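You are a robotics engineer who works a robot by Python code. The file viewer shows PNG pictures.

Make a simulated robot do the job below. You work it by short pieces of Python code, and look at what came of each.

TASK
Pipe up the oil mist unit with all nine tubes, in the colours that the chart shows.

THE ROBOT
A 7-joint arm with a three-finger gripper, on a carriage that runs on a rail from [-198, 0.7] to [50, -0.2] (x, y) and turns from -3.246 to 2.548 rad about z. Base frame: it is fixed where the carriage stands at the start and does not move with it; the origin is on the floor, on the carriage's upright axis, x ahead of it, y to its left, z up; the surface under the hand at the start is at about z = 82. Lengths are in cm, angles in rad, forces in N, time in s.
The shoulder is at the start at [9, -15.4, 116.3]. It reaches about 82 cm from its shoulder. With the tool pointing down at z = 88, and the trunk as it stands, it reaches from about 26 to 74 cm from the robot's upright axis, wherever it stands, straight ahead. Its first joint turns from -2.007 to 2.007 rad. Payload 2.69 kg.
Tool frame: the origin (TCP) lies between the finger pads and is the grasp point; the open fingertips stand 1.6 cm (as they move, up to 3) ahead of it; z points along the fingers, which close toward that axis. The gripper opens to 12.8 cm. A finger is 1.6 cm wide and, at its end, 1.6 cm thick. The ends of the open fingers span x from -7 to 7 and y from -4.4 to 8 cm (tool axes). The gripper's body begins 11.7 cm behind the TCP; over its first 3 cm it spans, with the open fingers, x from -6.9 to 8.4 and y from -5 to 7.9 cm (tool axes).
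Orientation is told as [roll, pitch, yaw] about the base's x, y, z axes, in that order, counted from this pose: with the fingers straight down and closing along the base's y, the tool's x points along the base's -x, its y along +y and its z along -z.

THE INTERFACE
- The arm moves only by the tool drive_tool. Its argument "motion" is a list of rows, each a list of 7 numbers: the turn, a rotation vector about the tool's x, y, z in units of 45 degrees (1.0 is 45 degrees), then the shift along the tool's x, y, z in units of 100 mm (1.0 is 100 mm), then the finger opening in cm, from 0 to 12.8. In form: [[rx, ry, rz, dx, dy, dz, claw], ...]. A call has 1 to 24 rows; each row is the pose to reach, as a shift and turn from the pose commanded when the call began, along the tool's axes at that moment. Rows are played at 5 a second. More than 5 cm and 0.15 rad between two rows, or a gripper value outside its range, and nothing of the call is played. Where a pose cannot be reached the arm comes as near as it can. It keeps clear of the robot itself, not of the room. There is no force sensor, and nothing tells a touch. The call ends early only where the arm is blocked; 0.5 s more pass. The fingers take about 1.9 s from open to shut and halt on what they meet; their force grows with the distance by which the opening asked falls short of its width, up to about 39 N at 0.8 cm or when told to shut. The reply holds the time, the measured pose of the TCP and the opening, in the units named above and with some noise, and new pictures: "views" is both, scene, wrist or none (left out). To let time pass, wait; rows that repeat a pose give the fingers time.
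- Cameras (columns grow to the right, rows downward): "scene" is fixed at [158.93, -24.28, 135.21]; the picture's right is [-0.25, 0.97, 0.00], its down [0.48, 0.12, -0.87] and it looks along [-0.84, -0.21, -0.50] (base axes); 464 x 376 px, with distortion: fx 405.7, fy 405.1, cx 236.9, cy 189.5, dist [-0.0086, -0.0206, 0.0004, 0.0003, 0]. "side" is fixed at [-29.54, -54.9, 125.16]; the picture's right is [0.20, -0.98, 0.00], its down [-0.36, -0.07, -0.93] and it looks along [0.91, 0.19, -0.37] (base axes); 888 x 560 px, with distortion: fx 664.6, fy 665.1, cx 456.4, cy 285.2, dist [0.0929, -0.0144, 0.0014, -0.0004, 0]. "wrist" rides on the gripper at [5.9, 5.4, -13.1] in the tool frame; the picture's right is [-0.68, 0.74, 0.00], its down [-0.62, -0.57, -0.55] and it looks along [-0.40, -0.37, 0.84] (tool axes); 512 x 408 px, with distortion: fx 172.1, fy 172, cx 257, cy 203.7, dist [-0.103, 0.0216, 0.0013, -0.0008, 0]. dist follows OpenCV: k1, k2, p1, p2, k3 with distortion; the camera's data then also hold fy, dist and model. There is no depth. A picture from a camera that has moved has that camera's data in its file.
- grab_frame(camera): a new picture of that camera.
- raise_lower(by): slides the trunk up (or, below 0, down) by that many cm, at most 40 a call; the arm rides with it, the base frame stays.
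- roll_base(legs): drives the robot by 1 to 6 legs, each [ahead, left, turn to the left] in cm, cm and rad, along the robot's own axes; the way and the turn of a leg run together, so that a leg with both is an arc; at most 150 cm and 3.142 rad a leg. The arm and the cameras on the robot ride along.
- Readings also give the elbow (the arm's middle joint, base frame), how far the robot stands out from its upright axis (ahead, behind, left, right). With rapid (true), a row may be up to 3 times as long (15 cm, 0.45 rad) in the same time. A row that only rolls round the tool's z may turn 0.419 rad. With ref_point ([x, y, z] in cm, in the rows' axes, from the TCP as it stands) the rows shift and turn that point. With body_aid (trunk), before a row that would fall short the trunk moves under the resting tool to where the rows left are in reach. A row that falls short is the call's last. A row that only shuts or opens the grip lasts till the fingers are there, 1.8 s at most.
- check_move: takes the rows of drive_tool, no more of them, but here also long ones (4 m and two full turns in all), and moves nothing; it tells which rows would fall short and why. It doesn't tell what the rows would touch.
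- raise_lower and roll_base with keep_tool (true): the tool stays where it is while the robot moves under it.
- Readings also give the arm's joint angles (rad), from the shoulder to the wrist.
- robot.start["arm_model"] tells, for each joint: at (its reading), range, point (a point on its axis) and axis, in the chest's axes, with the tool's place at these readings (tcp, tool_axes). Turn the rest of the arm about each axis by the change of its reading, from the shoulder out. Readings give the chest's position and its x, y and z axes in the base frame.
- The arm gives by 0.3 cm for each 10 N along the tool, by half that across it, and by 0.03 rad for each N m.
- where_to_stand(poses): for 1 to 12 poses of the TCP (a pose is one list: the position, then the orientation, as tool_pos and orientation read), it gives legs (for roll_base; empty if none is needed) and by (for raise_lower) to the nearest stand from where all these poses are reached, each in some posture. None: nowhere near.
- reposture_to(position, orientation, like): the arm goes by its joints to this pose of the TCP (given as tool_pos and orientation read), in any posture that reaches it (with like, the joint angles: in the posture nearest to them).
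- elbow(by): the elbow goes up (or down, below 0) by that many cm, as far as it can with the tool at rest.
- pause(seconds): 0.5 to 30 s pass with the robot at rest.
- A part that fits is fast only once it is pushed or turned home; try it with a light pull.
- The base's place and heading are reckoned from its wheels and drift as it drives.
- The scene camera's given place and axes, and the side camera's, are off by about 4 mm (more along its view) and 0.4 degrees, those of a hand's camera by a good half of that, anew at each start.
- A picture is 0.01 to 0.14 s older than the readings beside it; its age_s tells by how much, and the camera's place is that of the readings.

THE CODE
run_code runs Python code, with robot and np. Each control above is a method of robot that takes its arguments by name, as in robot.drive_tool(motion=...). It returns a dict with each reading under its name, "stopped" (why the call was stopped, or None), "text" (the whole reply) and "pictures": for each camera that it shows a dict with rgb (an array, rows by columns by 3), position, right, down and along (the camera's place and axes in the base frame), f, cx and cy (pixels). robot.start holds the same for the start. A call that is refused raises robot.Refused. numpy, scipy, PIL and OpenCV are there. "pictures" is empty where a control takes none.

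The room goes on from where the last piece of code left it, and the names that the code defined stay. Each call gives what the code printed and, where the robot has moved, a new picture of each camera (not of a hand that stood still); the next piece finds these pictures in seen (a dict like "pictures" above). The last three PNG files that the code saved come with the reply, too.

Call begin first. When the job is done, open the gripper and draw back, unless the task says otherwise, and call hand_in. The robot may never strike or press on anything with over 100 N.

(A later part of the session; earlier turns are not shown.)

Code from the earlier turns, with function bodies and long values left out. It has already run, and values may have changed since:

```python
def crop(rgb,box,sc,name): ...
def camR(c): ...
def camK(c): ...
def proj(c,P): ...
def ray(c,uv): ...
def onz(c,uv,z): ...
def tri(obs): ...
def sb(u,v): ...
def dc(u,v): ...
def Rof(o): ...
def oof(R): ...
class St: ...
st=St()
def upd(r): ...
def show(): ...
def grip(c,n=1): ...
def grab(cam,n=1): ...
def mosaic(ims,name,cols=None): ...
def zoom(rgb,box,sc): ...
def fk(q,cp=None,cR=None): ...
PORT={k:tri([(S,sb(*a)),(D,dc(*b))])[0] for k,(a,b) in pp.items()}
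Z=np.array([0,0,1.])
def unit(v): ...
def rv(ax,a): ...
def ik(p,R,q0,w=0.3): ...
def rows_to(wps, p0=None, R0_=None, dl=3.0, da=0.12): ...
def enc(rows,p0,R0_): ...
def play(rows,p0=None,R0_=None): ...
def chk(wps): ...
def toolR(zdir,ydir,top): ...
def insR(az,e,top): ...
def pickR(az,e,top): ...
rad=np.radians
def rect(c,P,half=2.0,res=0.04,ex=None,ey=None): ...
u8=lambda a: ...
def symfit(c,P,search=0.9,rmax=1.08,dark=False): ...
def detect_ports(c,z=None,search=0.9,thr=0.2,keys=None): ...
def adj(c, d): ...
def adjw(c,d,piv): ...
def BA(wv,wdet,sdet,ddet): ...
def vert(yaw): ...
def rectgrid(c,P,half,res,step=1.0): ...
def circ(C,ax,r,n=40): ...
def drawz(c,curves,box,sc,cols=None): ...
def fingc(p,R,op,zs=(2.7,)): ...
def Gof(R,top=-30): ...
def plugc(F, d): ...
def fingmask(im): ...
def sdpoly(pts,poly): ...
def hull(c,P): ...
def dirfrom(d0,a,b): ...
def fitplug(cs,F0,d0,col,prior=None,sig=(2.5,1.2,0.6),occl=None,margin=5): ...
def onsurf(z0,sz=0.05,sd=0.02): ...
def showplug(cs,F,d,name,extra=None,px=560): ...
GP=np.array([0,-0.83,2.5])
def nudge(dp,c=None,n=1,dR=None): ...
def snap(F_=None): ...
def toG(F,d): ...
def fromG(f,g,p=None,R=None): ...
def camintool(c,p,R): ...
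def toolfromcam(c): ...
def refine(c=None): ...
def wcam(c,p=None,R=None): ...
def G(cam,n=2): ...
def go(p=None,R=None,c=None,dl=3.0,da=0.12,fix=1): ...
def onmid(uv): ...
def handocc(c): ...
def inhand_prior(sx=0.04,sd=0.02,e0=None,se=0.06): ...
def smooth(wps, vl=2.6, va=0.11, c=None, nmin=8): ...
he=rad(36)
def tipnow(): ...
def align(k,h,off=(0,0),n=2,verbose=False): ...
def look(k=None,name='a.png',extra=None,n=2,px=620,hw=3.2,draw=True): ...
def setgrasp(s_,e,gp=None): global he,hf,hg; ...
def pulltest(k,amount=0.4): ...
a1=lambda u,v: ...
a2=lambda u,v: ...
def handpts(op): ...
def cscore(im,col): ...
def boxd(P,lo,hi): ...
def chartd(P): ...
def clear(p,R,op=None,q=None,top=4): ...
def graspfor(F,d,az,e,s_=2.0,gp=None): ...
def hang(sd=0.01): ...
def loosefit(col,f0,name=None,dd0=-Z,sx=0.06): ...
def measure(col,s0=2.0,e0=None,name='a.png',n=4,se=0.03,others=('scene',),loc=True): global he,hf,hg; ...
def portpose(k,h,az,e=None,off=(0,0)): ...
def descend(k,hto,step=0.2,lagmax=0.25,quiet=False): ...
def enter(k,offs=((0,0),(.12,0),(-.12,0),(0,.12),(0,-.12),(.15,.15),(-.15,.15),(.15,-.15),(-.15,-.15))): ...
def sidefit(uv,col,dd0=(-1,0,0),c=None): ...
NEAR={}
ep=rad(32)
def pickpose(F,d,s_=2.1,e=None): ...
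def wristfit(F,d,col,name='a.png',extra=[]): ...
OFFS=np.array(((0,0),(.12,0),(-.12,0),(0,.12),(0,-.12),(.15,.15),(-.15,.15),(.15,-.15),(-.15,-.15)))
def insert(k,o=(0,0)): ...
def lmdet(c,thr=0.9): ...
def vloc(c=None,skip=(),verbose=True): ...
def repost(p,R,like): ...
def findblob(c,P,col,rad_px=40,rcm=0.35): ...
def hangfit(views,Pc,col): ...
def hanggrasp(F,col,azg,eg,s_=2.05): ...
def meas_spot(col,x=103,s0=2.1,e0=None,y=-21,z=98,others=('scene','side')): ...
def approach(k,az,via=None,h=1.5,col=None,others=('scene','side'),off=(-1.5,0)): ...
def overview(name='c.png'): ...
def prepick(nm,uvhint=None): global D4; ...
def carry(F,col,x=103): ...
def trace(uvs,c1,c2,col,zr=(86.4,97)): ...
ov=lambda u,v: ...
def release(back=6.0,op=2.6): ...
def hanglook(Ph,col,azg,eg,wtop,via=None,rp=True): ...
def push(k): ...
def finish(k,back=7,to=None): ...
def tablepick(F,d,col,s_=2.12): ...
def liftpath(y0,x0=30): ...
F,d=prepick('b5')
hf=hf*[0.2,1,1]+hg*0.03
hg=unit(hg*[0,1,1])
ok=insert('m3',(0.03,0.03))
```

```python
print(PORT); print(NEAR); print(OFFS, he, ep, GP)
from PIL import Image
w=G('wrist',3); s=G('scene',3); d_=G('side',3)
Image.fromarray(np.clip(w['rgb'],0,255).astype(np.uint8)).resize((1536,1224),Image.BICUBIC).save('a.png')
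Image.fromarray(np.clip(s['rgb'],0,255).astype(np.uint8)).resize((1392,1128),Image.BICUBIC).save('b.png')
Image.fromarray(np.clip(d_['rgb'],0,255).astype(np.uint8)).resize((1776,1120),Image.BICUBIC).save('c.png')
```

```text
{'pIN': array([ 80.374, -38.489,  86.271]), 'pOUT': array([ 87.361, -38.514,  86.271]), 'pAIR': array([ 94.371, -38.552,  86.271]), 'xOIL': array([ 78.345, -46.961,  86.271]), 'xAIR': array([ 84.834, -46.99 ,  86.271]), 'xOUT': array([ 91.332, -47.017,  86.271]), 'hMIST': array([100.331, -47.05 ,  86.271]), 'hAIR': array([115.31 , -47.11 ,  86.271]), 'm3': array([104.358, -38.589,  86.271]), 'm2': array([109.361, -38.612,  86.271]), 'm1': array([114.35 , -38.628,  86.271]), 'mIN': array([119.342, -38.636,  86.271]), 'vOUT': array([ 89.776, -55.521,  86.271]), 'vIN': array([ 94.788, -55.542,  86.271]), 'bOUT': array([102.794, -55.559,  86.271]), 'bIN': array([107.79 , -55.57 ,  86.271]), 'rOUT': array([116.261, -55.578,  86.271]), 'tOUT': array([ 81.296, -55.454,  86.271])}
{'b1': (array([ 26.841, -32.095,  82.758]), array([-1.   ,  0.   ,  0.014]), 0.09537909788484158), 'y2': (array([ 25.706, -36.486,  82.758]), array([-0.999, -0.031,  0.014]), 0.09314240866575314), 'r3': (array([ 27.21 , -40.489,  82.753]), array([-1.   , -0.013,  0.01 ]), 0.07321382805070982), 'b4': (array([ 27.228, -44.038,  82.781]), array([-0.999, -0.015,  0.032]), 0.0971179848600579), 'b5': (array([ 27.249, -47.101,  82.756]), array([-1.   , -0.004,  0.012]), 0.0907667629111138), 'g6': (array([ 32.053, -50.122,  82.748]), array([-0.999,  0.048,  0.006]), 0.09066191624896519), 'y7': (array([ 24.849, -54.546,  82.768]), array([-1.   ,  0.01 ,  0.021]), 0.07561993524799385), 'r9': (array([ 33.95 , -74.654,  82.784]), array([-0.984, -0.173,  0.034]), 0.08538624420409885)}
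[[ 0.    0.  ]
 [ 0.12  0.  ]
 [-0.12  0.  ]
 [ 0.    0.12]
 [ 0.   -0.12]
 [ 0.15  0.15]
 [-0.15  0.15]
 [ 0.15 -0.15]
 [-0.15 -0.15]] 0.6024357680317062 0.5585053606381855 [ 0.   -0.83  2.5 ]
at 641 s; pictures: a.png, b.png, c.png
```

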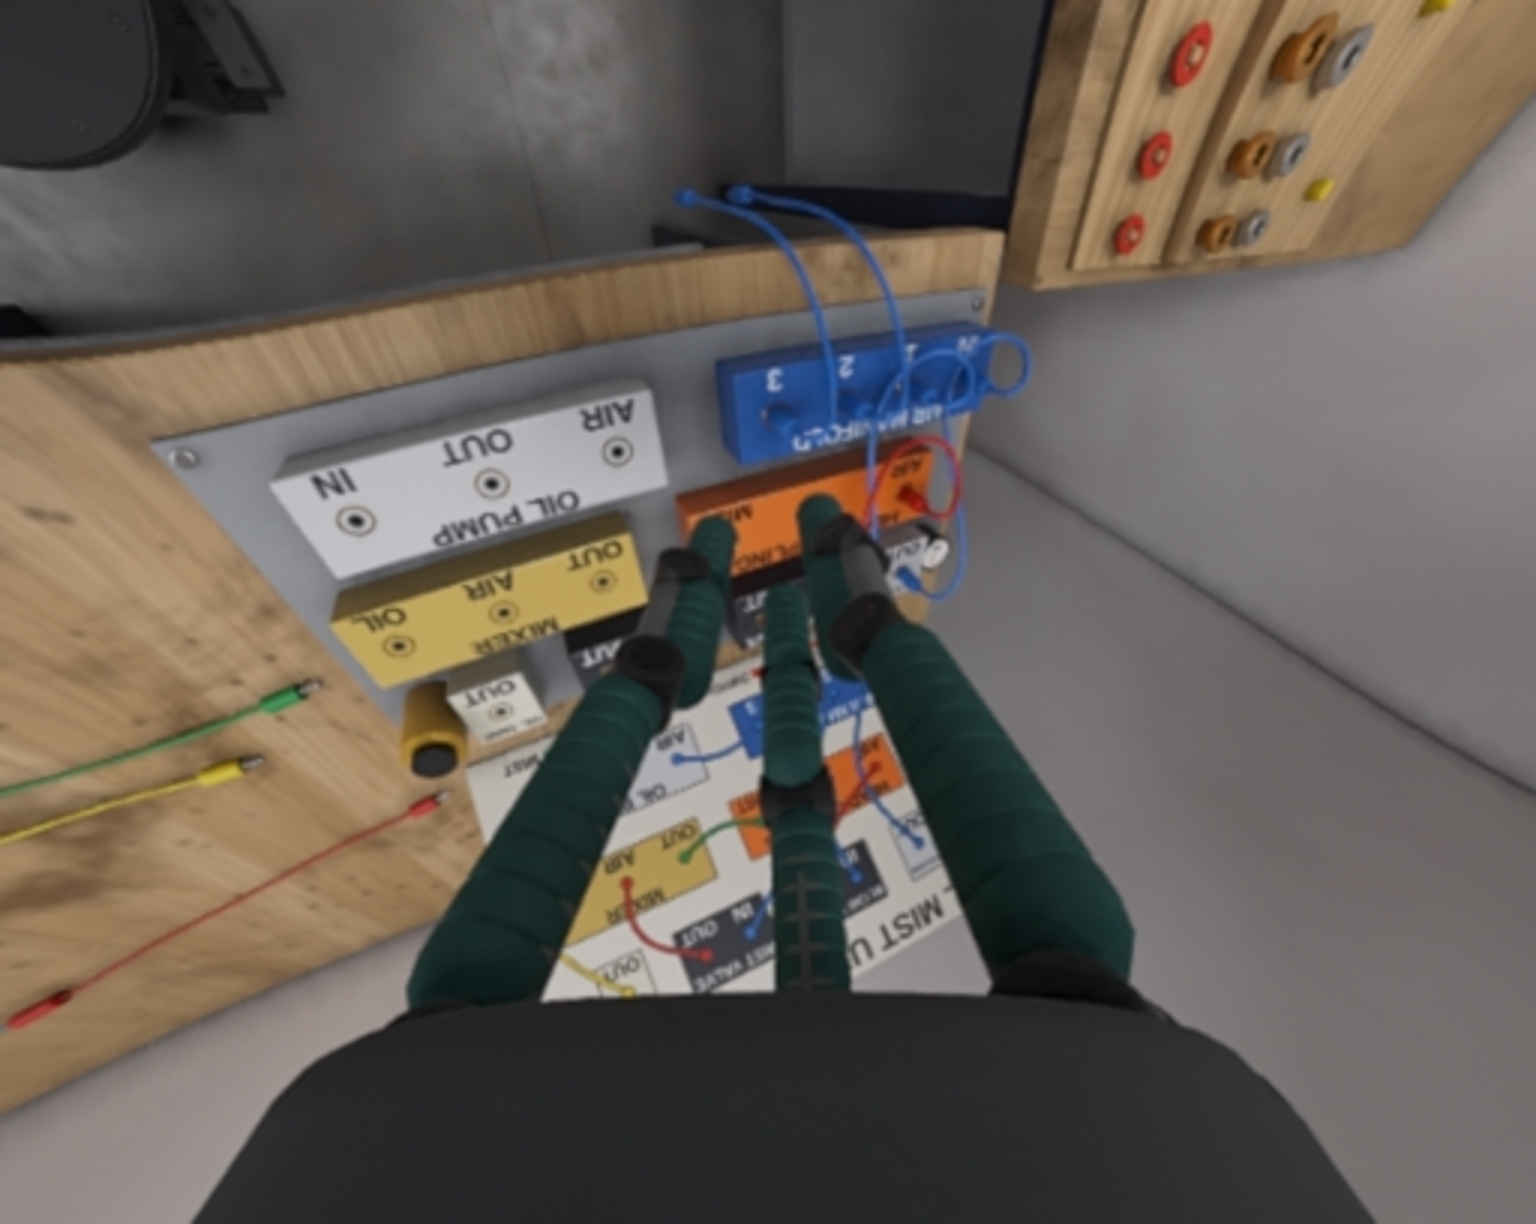

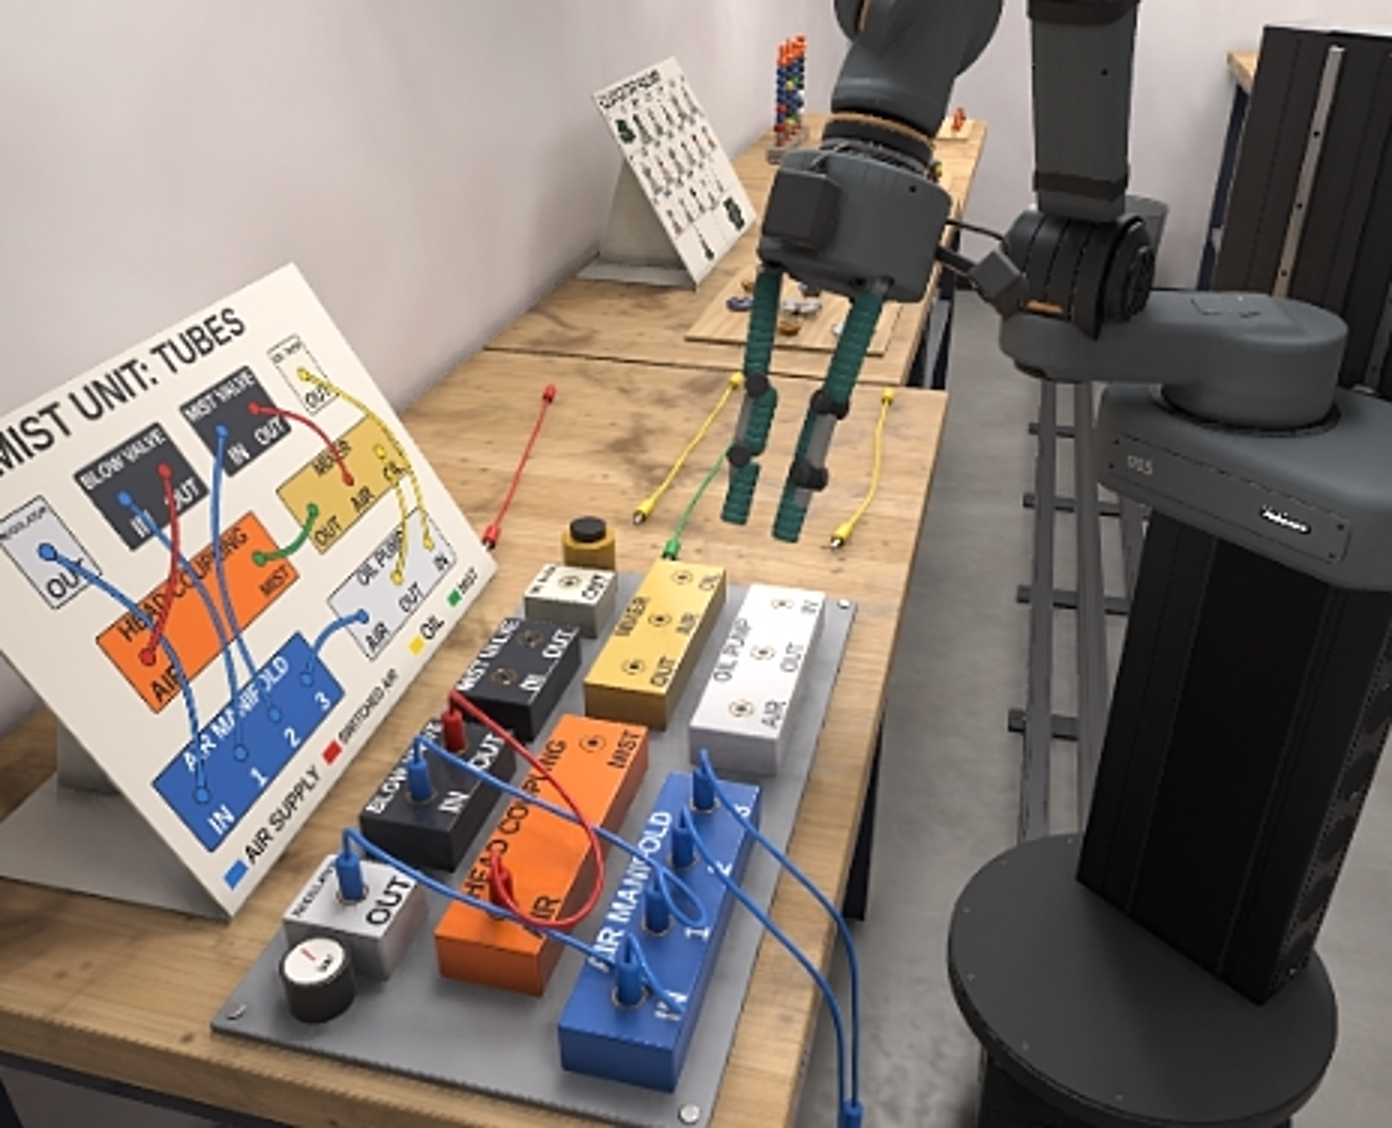

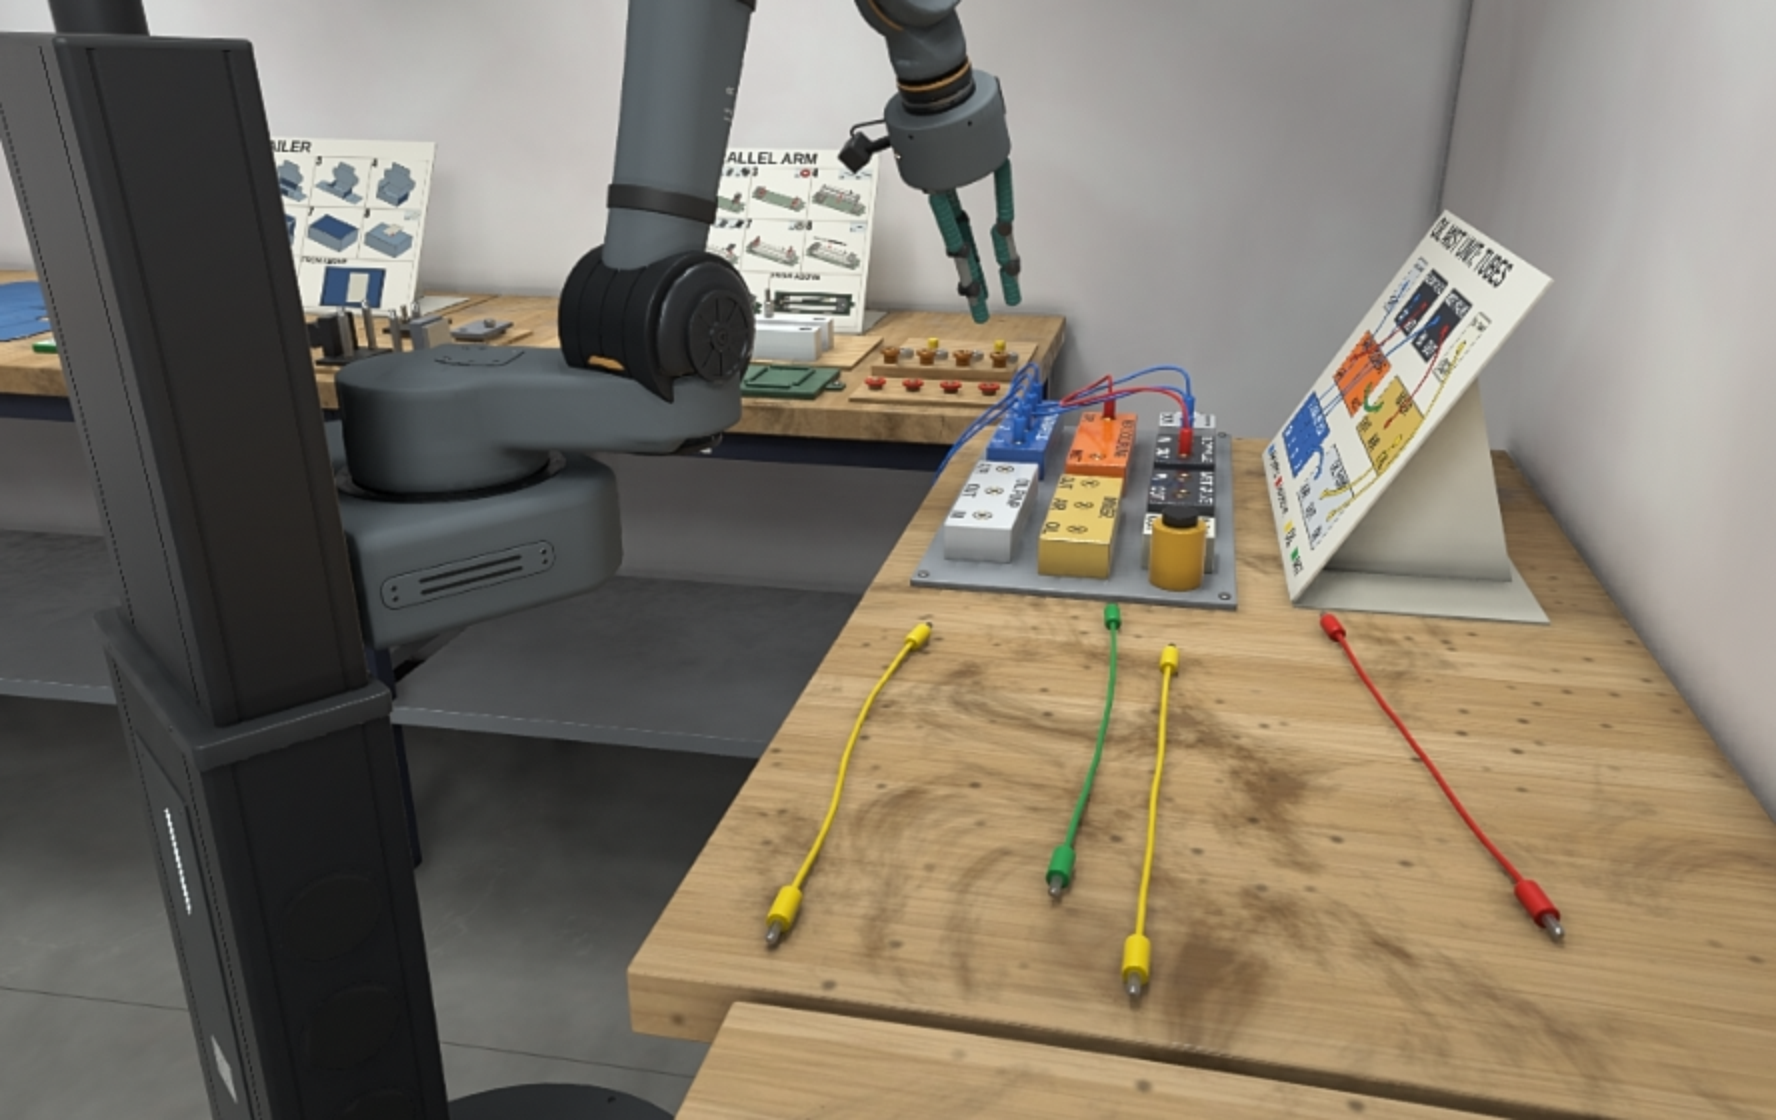

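```python
def hangview(Ph,azg,eg,rp=True):
    p,R=graspfor(Ph-Z*1.25,-Z,azg,eg); ug=np.array([np.cos(azg),np.sin(azg),0]); lf=np.cross(Z,ug)
    pv1=p-ug*8-lf*3-Z*2; mid=np.array([pv1[0]-1,max(pv1[1]+3,-17),90.])
    if rp:
        smooth([([98,-18,106],insR(-0.7,rad(22),-30))])
        if abs(st.q[1])>0.7: repost([98,-18,106],insR(-0.7,rad(22),-30),[-0.6,0.1,0.2,1.8,-0.5,0.8,1.0])
    t=chk([(mid,R),(pv1,R),(p,R)]); print(t,clear(pv1,R),clear(p,R)); return mid,pv1,p,R
wtop=G('wrist',3)
print(onz(wtop,(229,66),65),onz(wtop,(247,64),65))
Ph=np.array([107.,-28,64.5]); azg=-1.1; eg=rad(31)
mid,pv1,pg_,Rg_=hangview(Ph,azg,eg); show(); print(mid,pv1,pg_)
```

```text
[[106.903 -27.894  65.   ]] [[111.694 -27.796  65.   ]]
t 646.9 p [ 98.082 -17.938 106.089] o [0.198, -0.326, -1.25] open 2.61 q [-0.51   0.086 -0.213  2.084 -0.499  1.094  0.773] elbow [67.42, -5.55, 135.48] base [50.03, -0.06, -0.665] chest [49.74, -0.05, 106.75]
every row is in reach [(9.3, 'bench', 'body'), (9.8, 'frame', 'fing'), (14.9, 'blocks', 'body'), (17.6, 'leg', 'fing')] [(3.6, 'bench', 'body'), (3.7, 'frame', 'fing'), (8.9, 'blocks', 'body'), (9.1, 'leg', 'fing')]
t 646.9 p [ 98.082 -17.938 106.089] o [0.198, -0.326, -1.25] open 2.61 q [-0.51   0.086 -0.213  2.084 -0.499  1.094  0.773] elbow [67.42, -5.55, 135.48] base [50.03, -0.06, -0.665] chest [49.74, -0.05, 106.75]
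[ 98.791 -17.     90.   ] [ 99.791 -20.45   64.965] [106.093 -26.218  66.965]
at 647 s; pictures: scene, wrist, side
```

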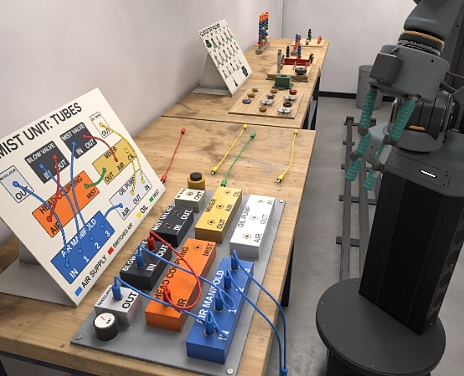

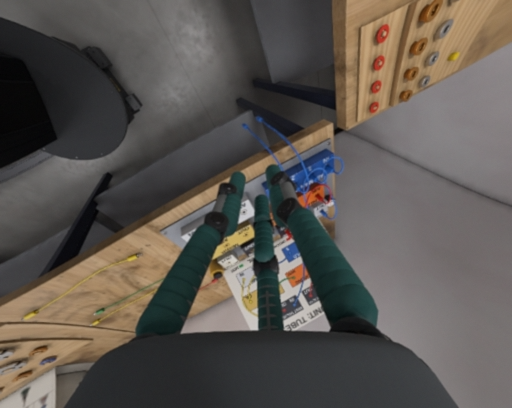

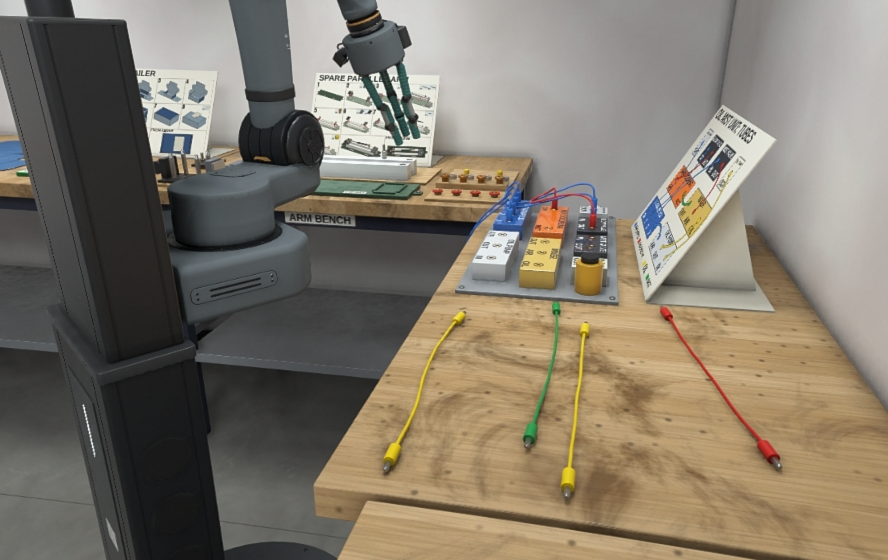

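```python
def hanglocate(Ph,col,mid,pv1,R,wtop,r1=22,r2=8):
    grip(3.4,1); ok=smooth([(mid,R),(pv1,R)]); show(); upd(robot.pause(seconds=1))
    wa=G('wrist',2); u1,ra=findblob(wa,Ph,col,r1); u2,rb=findblob(wtop,Ph,col,r2); P,res=tri([(wa,u1),(wtop,u2)]); print(proj(wa,[Ph]),u1,ra,u2,rb,P,res)
    F=hangfit([wa,wtop],P,col); showplug([wa,wtop],F,-Z,'a.png',px=400); return F
F=hanglocate(np.array([106.9,-27.9,65.]),'b',mid,pv1,Rg_,wtop)
```

```text
t 654.8 p [ 99.914 -20.51   64.968] o [0.292, -0.464, -1.688] open 3.39 q [ 1.03  -1.977  1.381  1.299 -1.232  0.728  2.628] elbow [80.4, -11.52, 108.47] base [50.03, -0.06, -0.665] chest [49.76, -0.18, 106.12]
[[332.095 173.723]] [327.327 168.198] 0.7748994137804605 [228.667  65.604] 0.9124863608428395 [107.122 -27.844  64.048] [array([ 0., -0.]), array([-0.,  0.])]
hang fit [107.117 -27.831  62.586] 0.1
at 656 s; pictures: scene, wrist, side, a.png
```

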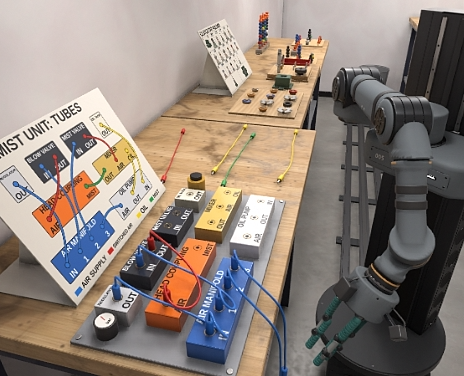

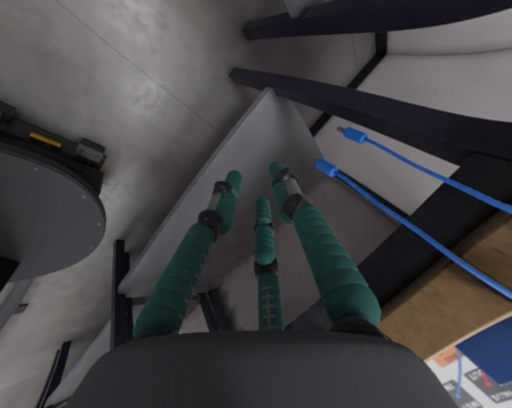

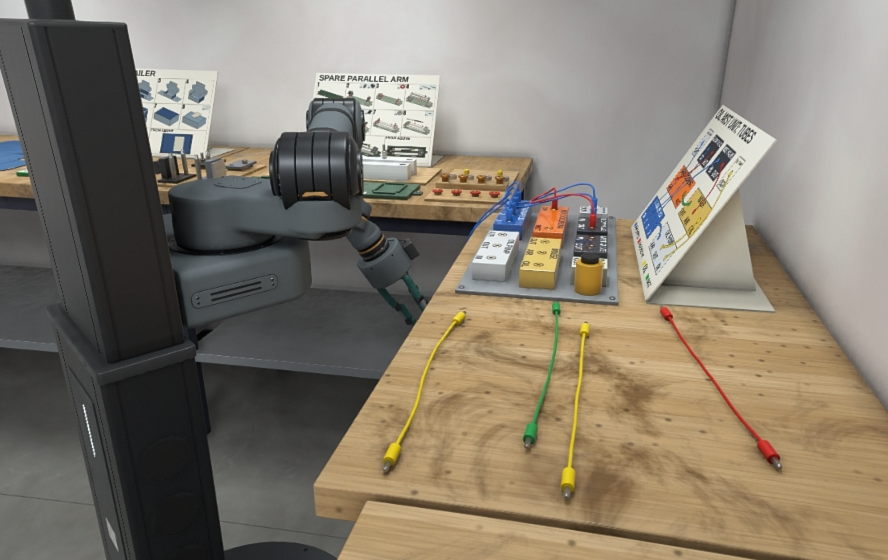

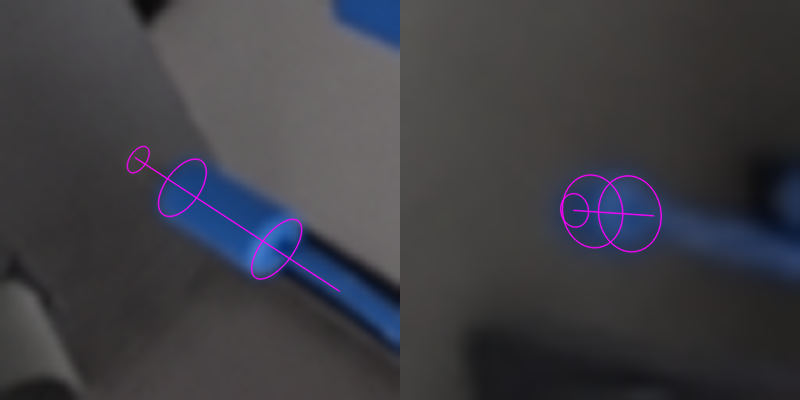

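```python
ok=hanggrasp(F,'b',azg,eg); print(ok); show()
```

```text
every row is in reach [(3.7, 'bench', 'body'), (3.7, 'frame', 'fing'), (8.7, 'leg', 'fing'), (9.1, 'blocks', 'body')]
open [-0.088  0.071 -0.111] 0.05
loose [0.022 0.085 4.286] [0.011 0.522 0.853] 0.09
loose [0.003 0.212 4.177] [0.001 0.516 0.856] 0.11
open 1.69
True
t 669.3 p [106.29 -26.01  66.16] o [0.292, -0.464, -1.689] open 1.69 q [ 0.845 -1.653  1.396  1.162 -1.164  0.733  2.391] elbow [83.99, -15.37, 107.52] base [50.03, -0.06, -0.665] chest [49.76, -0.18, 106.12]
at 669 s; pictures: scene, wrist, side, b.png
```

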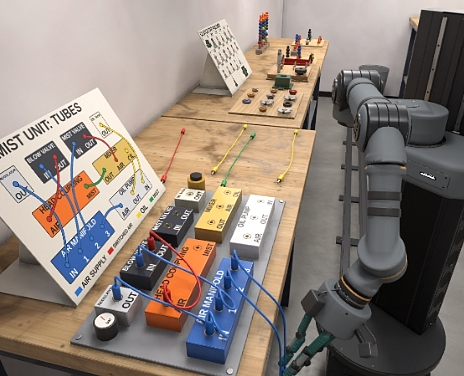

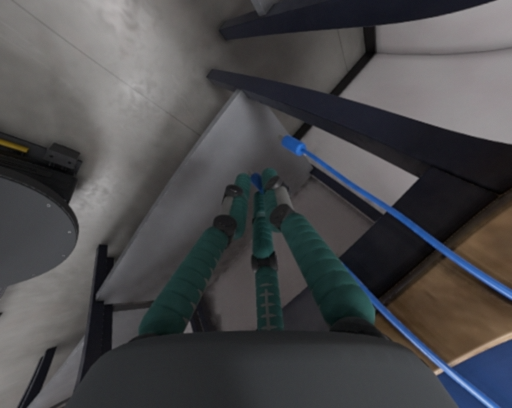

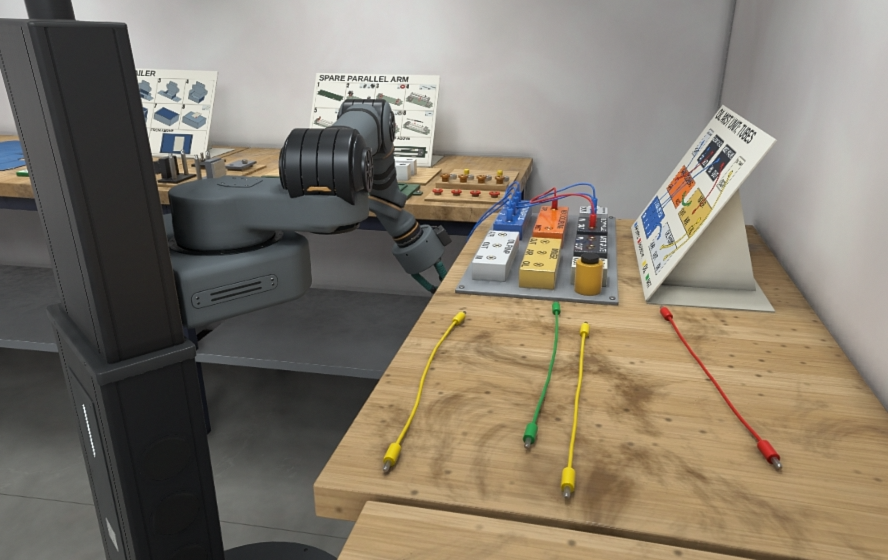

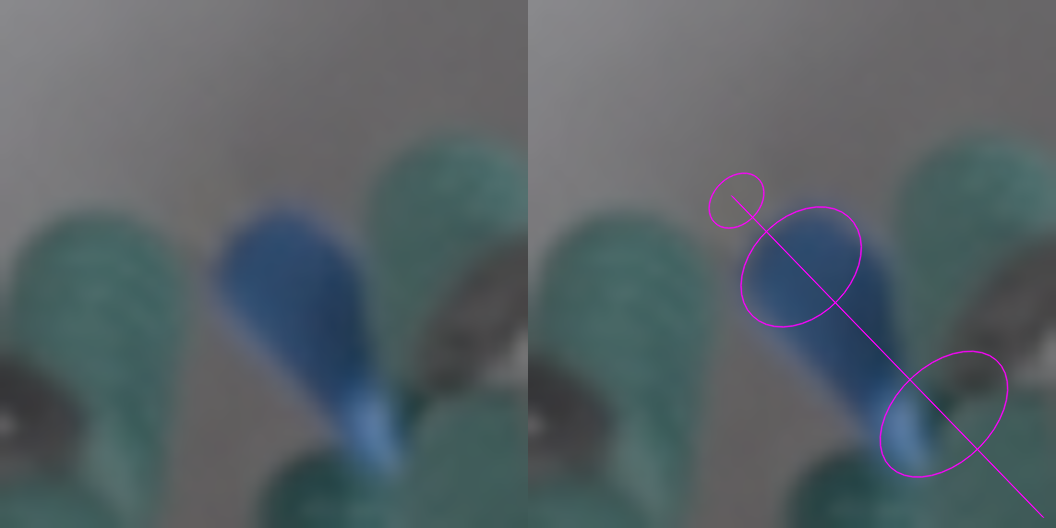

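```python
path=[([103,-22,82],st.R.copy()),([98,-22,96],insR(-0.8,he,-30))]
print(chk(path)); smooth(path); meas_spot('b',98,e0=eg,y=-21,z=98); show()
```

```text
every row is in reach
 vloc ['pIN', 'vOUT'] 0 [ 0.09 -0.02  0.09] [-1.5  0.1  2. ] rms 1.64
f [0.139 0.274 4.213] e 30.0 lat 1.6 tip x 0.17 n -1.96 s 4.95 pinch s 2.21 z 2.30 3rd clear 0.20 err 0.14 open 1.69
t 676.6 p [ 98.112 -20.951  97.959] o [0.29, -0.464, -1.099] open 1.69 q [ 1.026 -1.861  0.318  1.862 -0.78   0.709  1.449] elbow [64.78, -17.63, 132.49] base [50.03, -0.06, -0.665] chest [49.76, -0.18, 106.12]
at 677 s; pictures: scene, wrist, side, b.png
```

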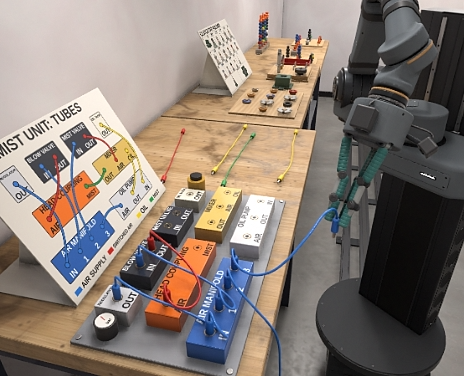

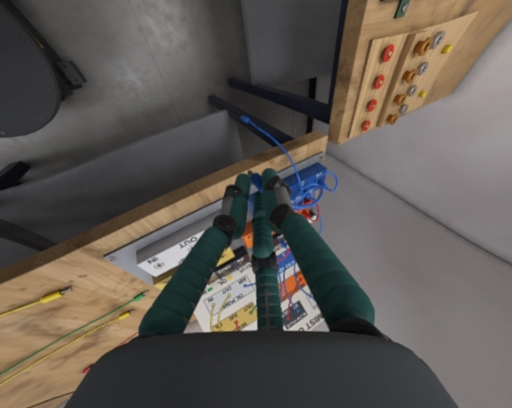

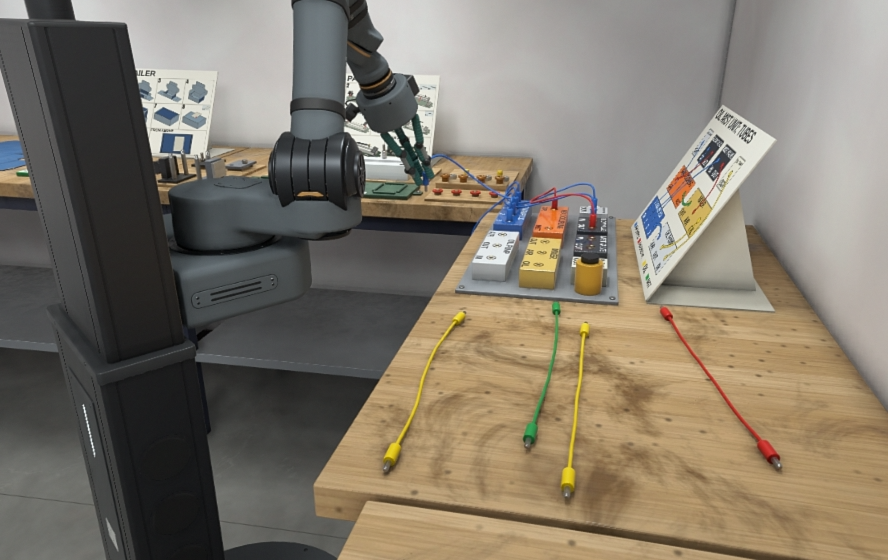

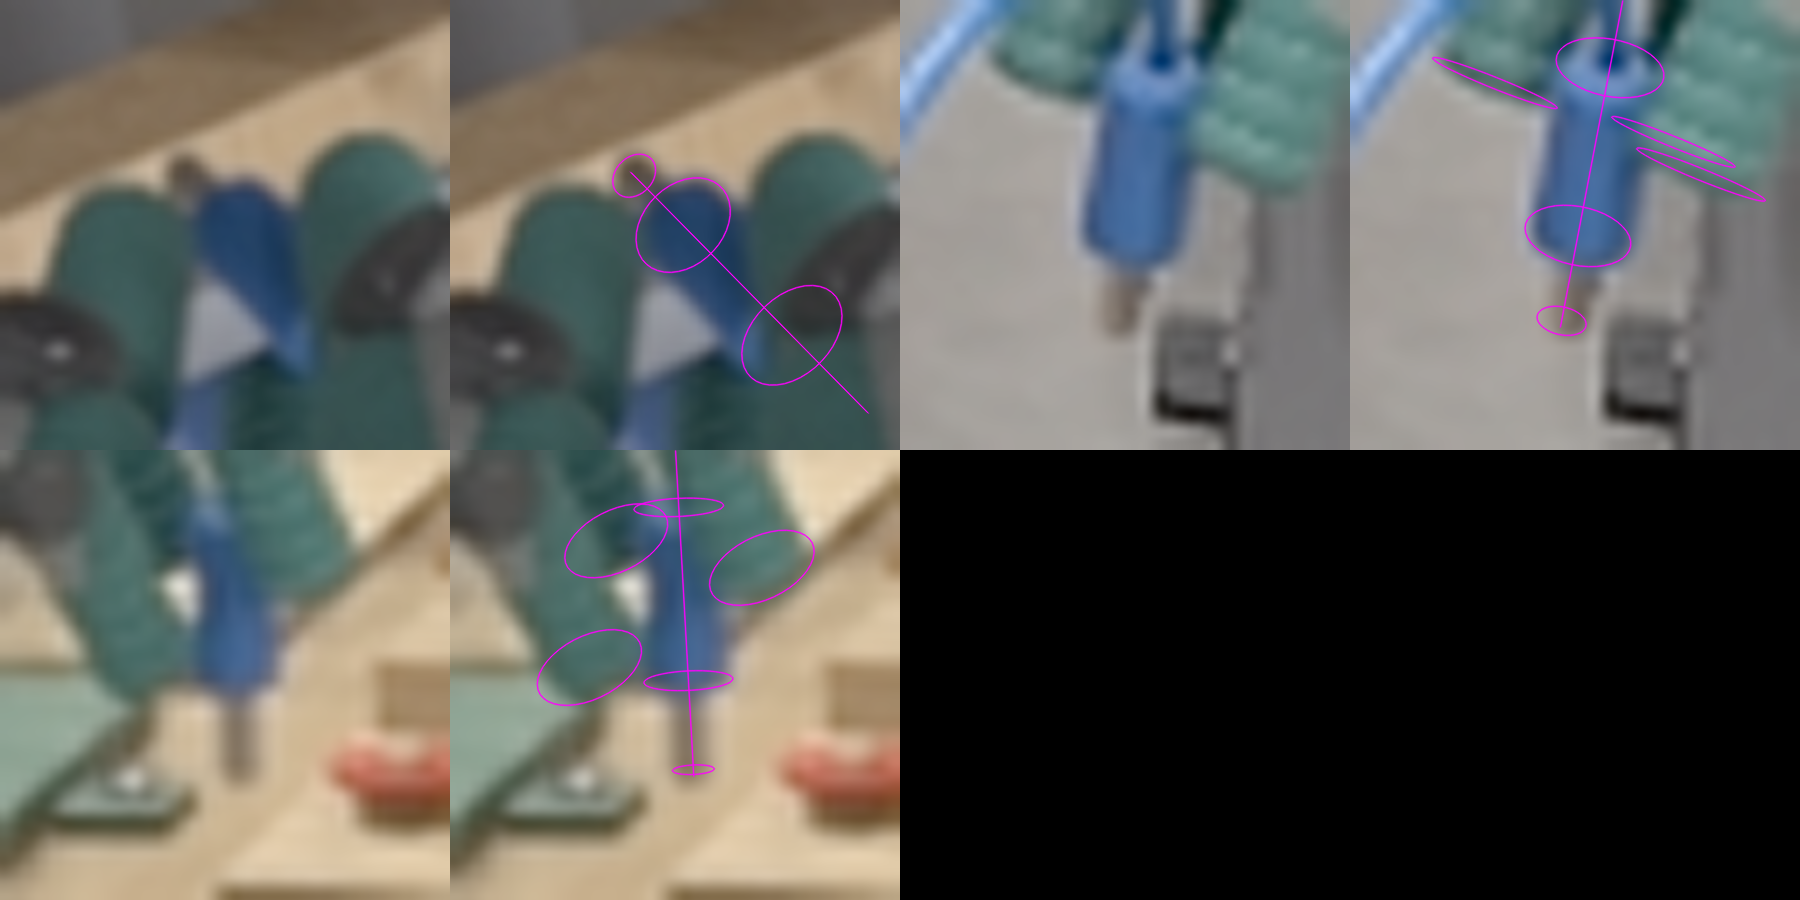

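```python
approach('pAIR',0.1,via=[([92,-28,98],insR(-0.1,he,-30))],col='b')
```

```text
every row is in reach [(0.7, 'blocks', 'fing'), (4.9, 'bench', 'fing'), (8.9, 'm3', 'fing'), (9.0, 'frame', 'fing')]
t 680.4 p [ 92.558 -38.664  93.025] o [0.294, -0.435, -0.496] open 1.69 q [ 1.26  -1.293  0.501  1.772  0.499  0.675 -0.894] elbow [62.52, -28.39, 129.43] base [50.03, -0.06, -0.665] chest [49.76, -0.18, 106.12]
 vloc ['pIN', 'pOUT', 'pAIR', 'xOIL', 'xAIR', 'xOUT', 'tOUT'] 17 [0.02 0.   0.06] [ 0.7 -2.3  0.7] rms 0.64
f [0.117 0.258 4.321] e 25.7 lat 3.0 tip x 0.18 n -2.03 s 5.07 pinch s 2.51 z 2.06 3rd clear 0.48 err 0.38 open 1.69
aligned [ 0.02 -0.    0.47]
at 682 s; pictures: scene, wrist, side, b.png, a.png
```

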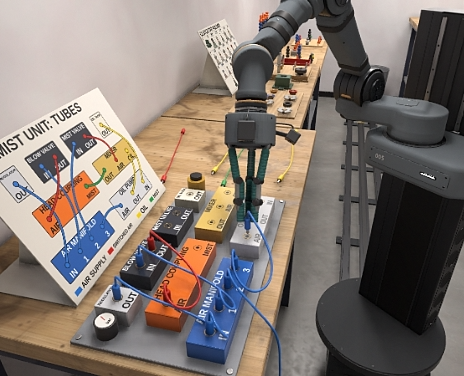

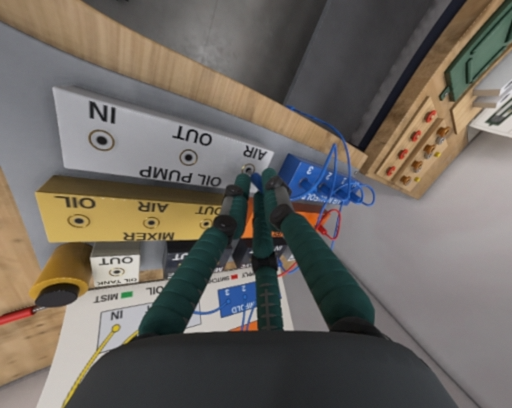

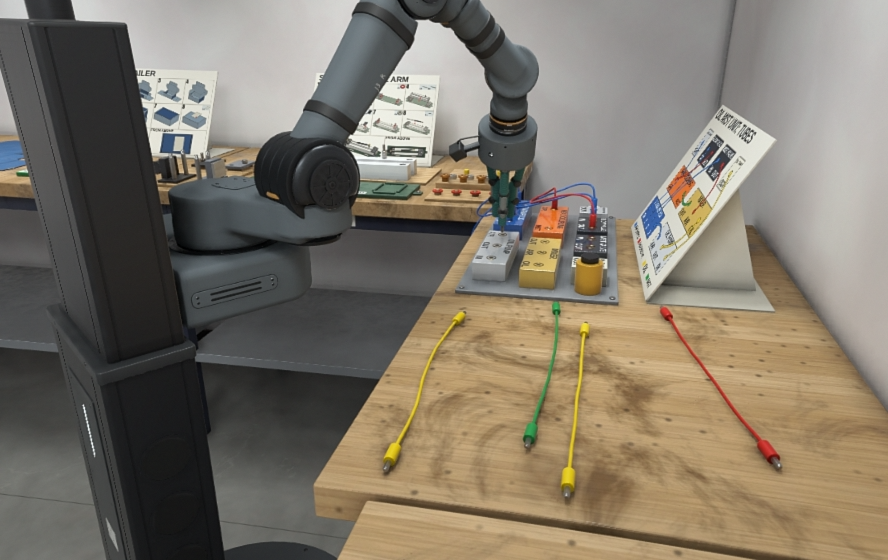

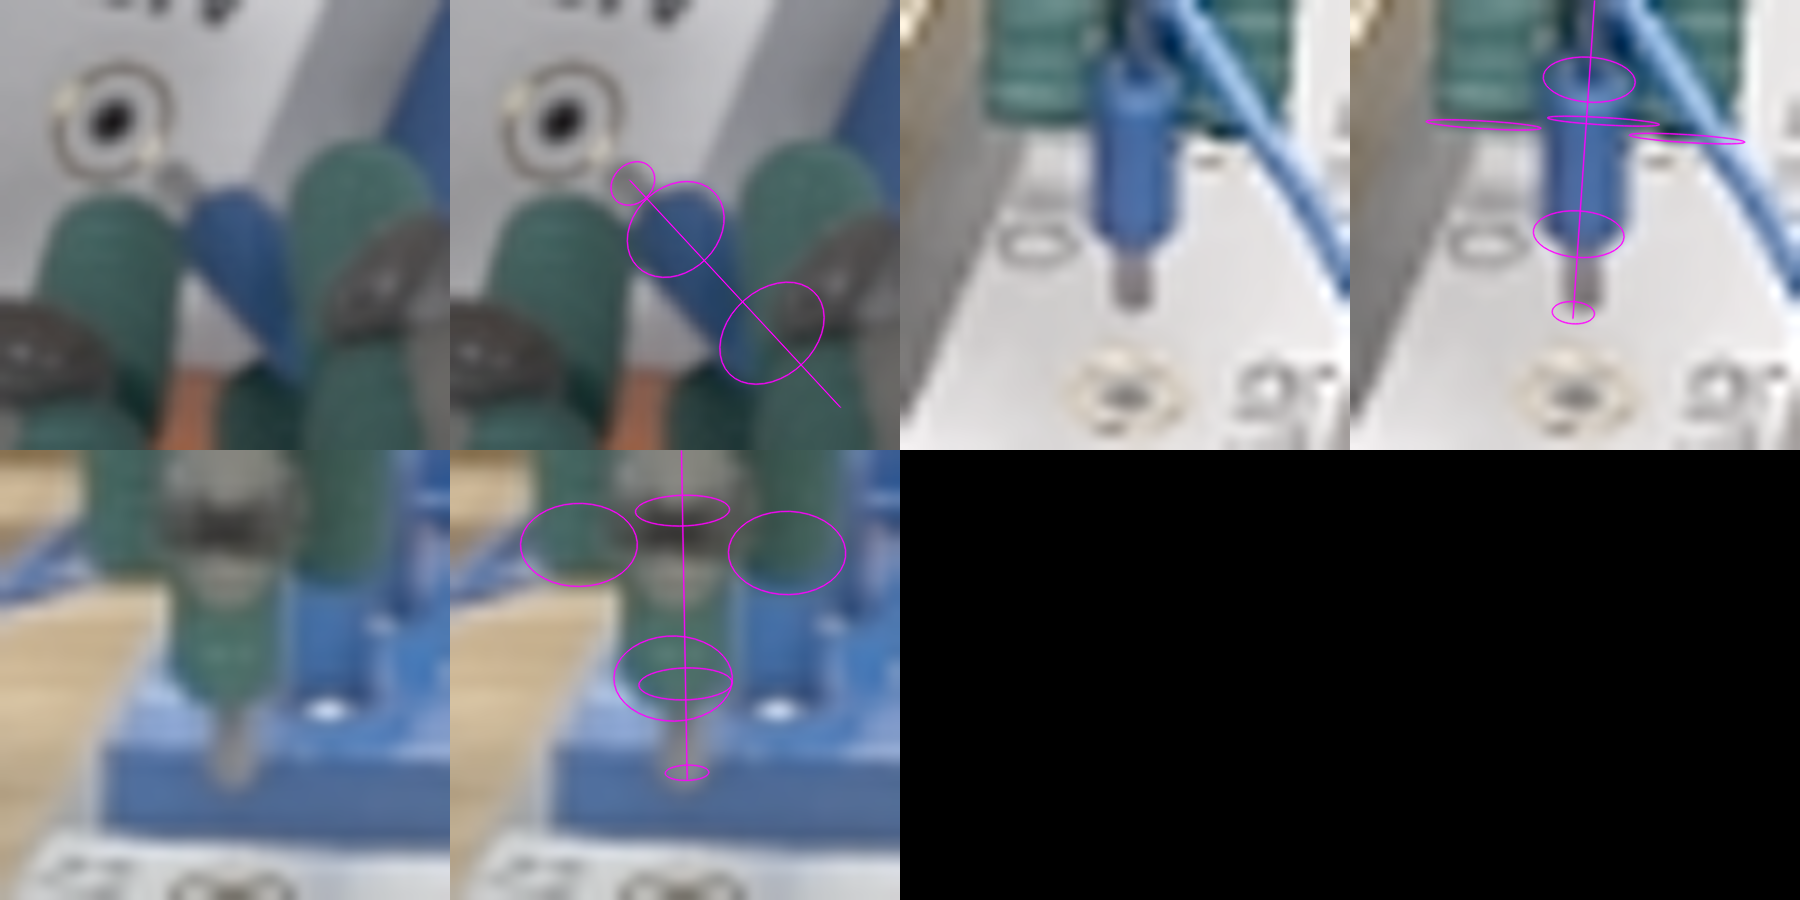

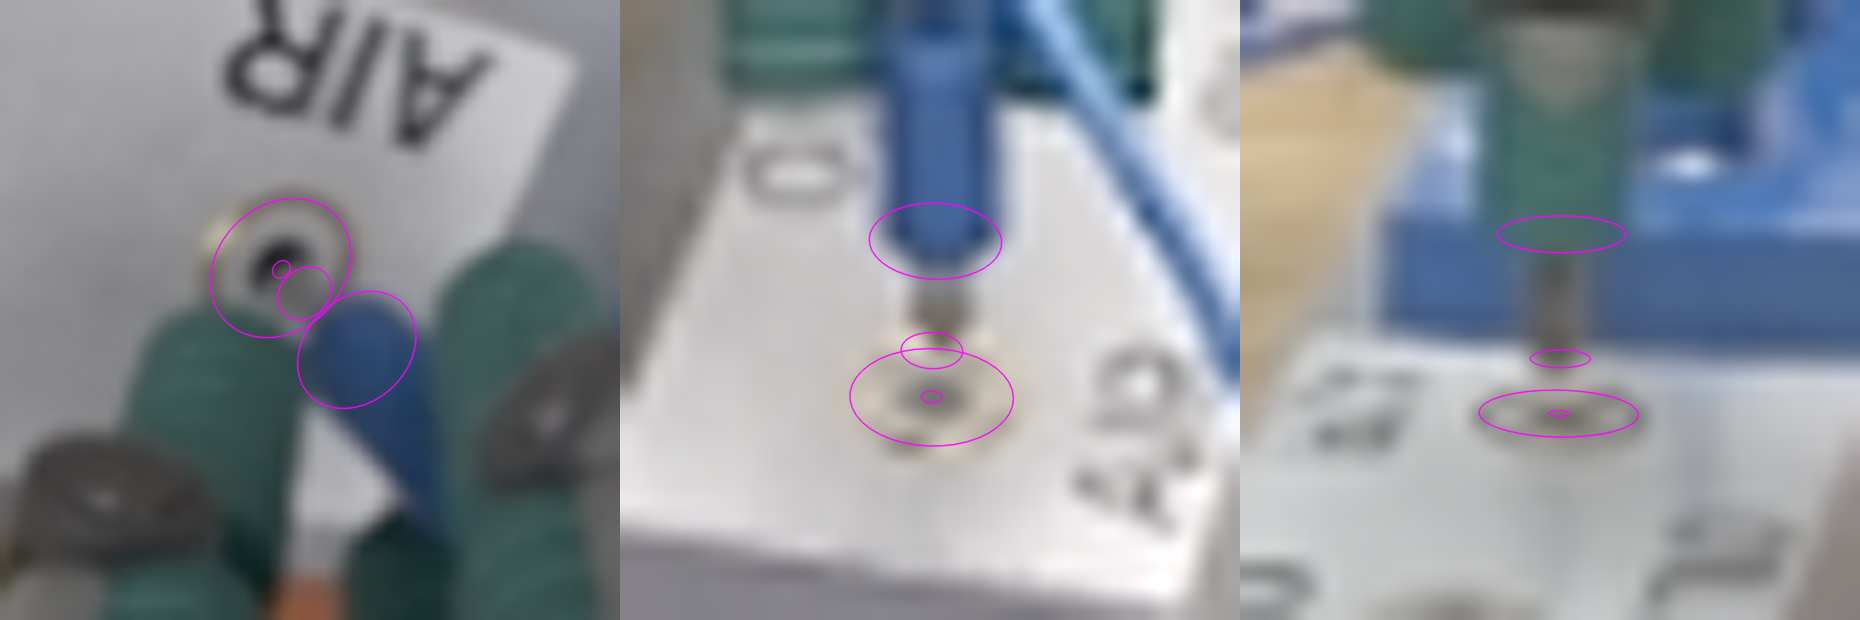

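```python
k='pAIR'; nudge([0,0,0.8],n=2); refine()
measure('b',2.2,rad(30),others=('scene',),name='b.png',se=0.02); go(*portpose(k,0.9,0.1),dl=0.5,fix=0); align(k,0.5); look(k,n=3)
```

```text
vloc ['pIN', 'pOUT', 'xOIL', 'xAIR', 'xOUT', 'tOUT'] 15 [ 0.04 -0.06  0.02] [ 0.3 -3.   1.7] rms 0.57
f [0.054 0.204 4.119] e 29.7 lat 2.0 tip x 0.10 n -1.89 s 4.87 pinch s 2.09 z 2.31 3rd clear 0.09 err 0.20 open 1.69
aligned [ 0.01 -0.06  0.51]
at 685 s; pictures: scene, wrist, side, b.png, a.png
```

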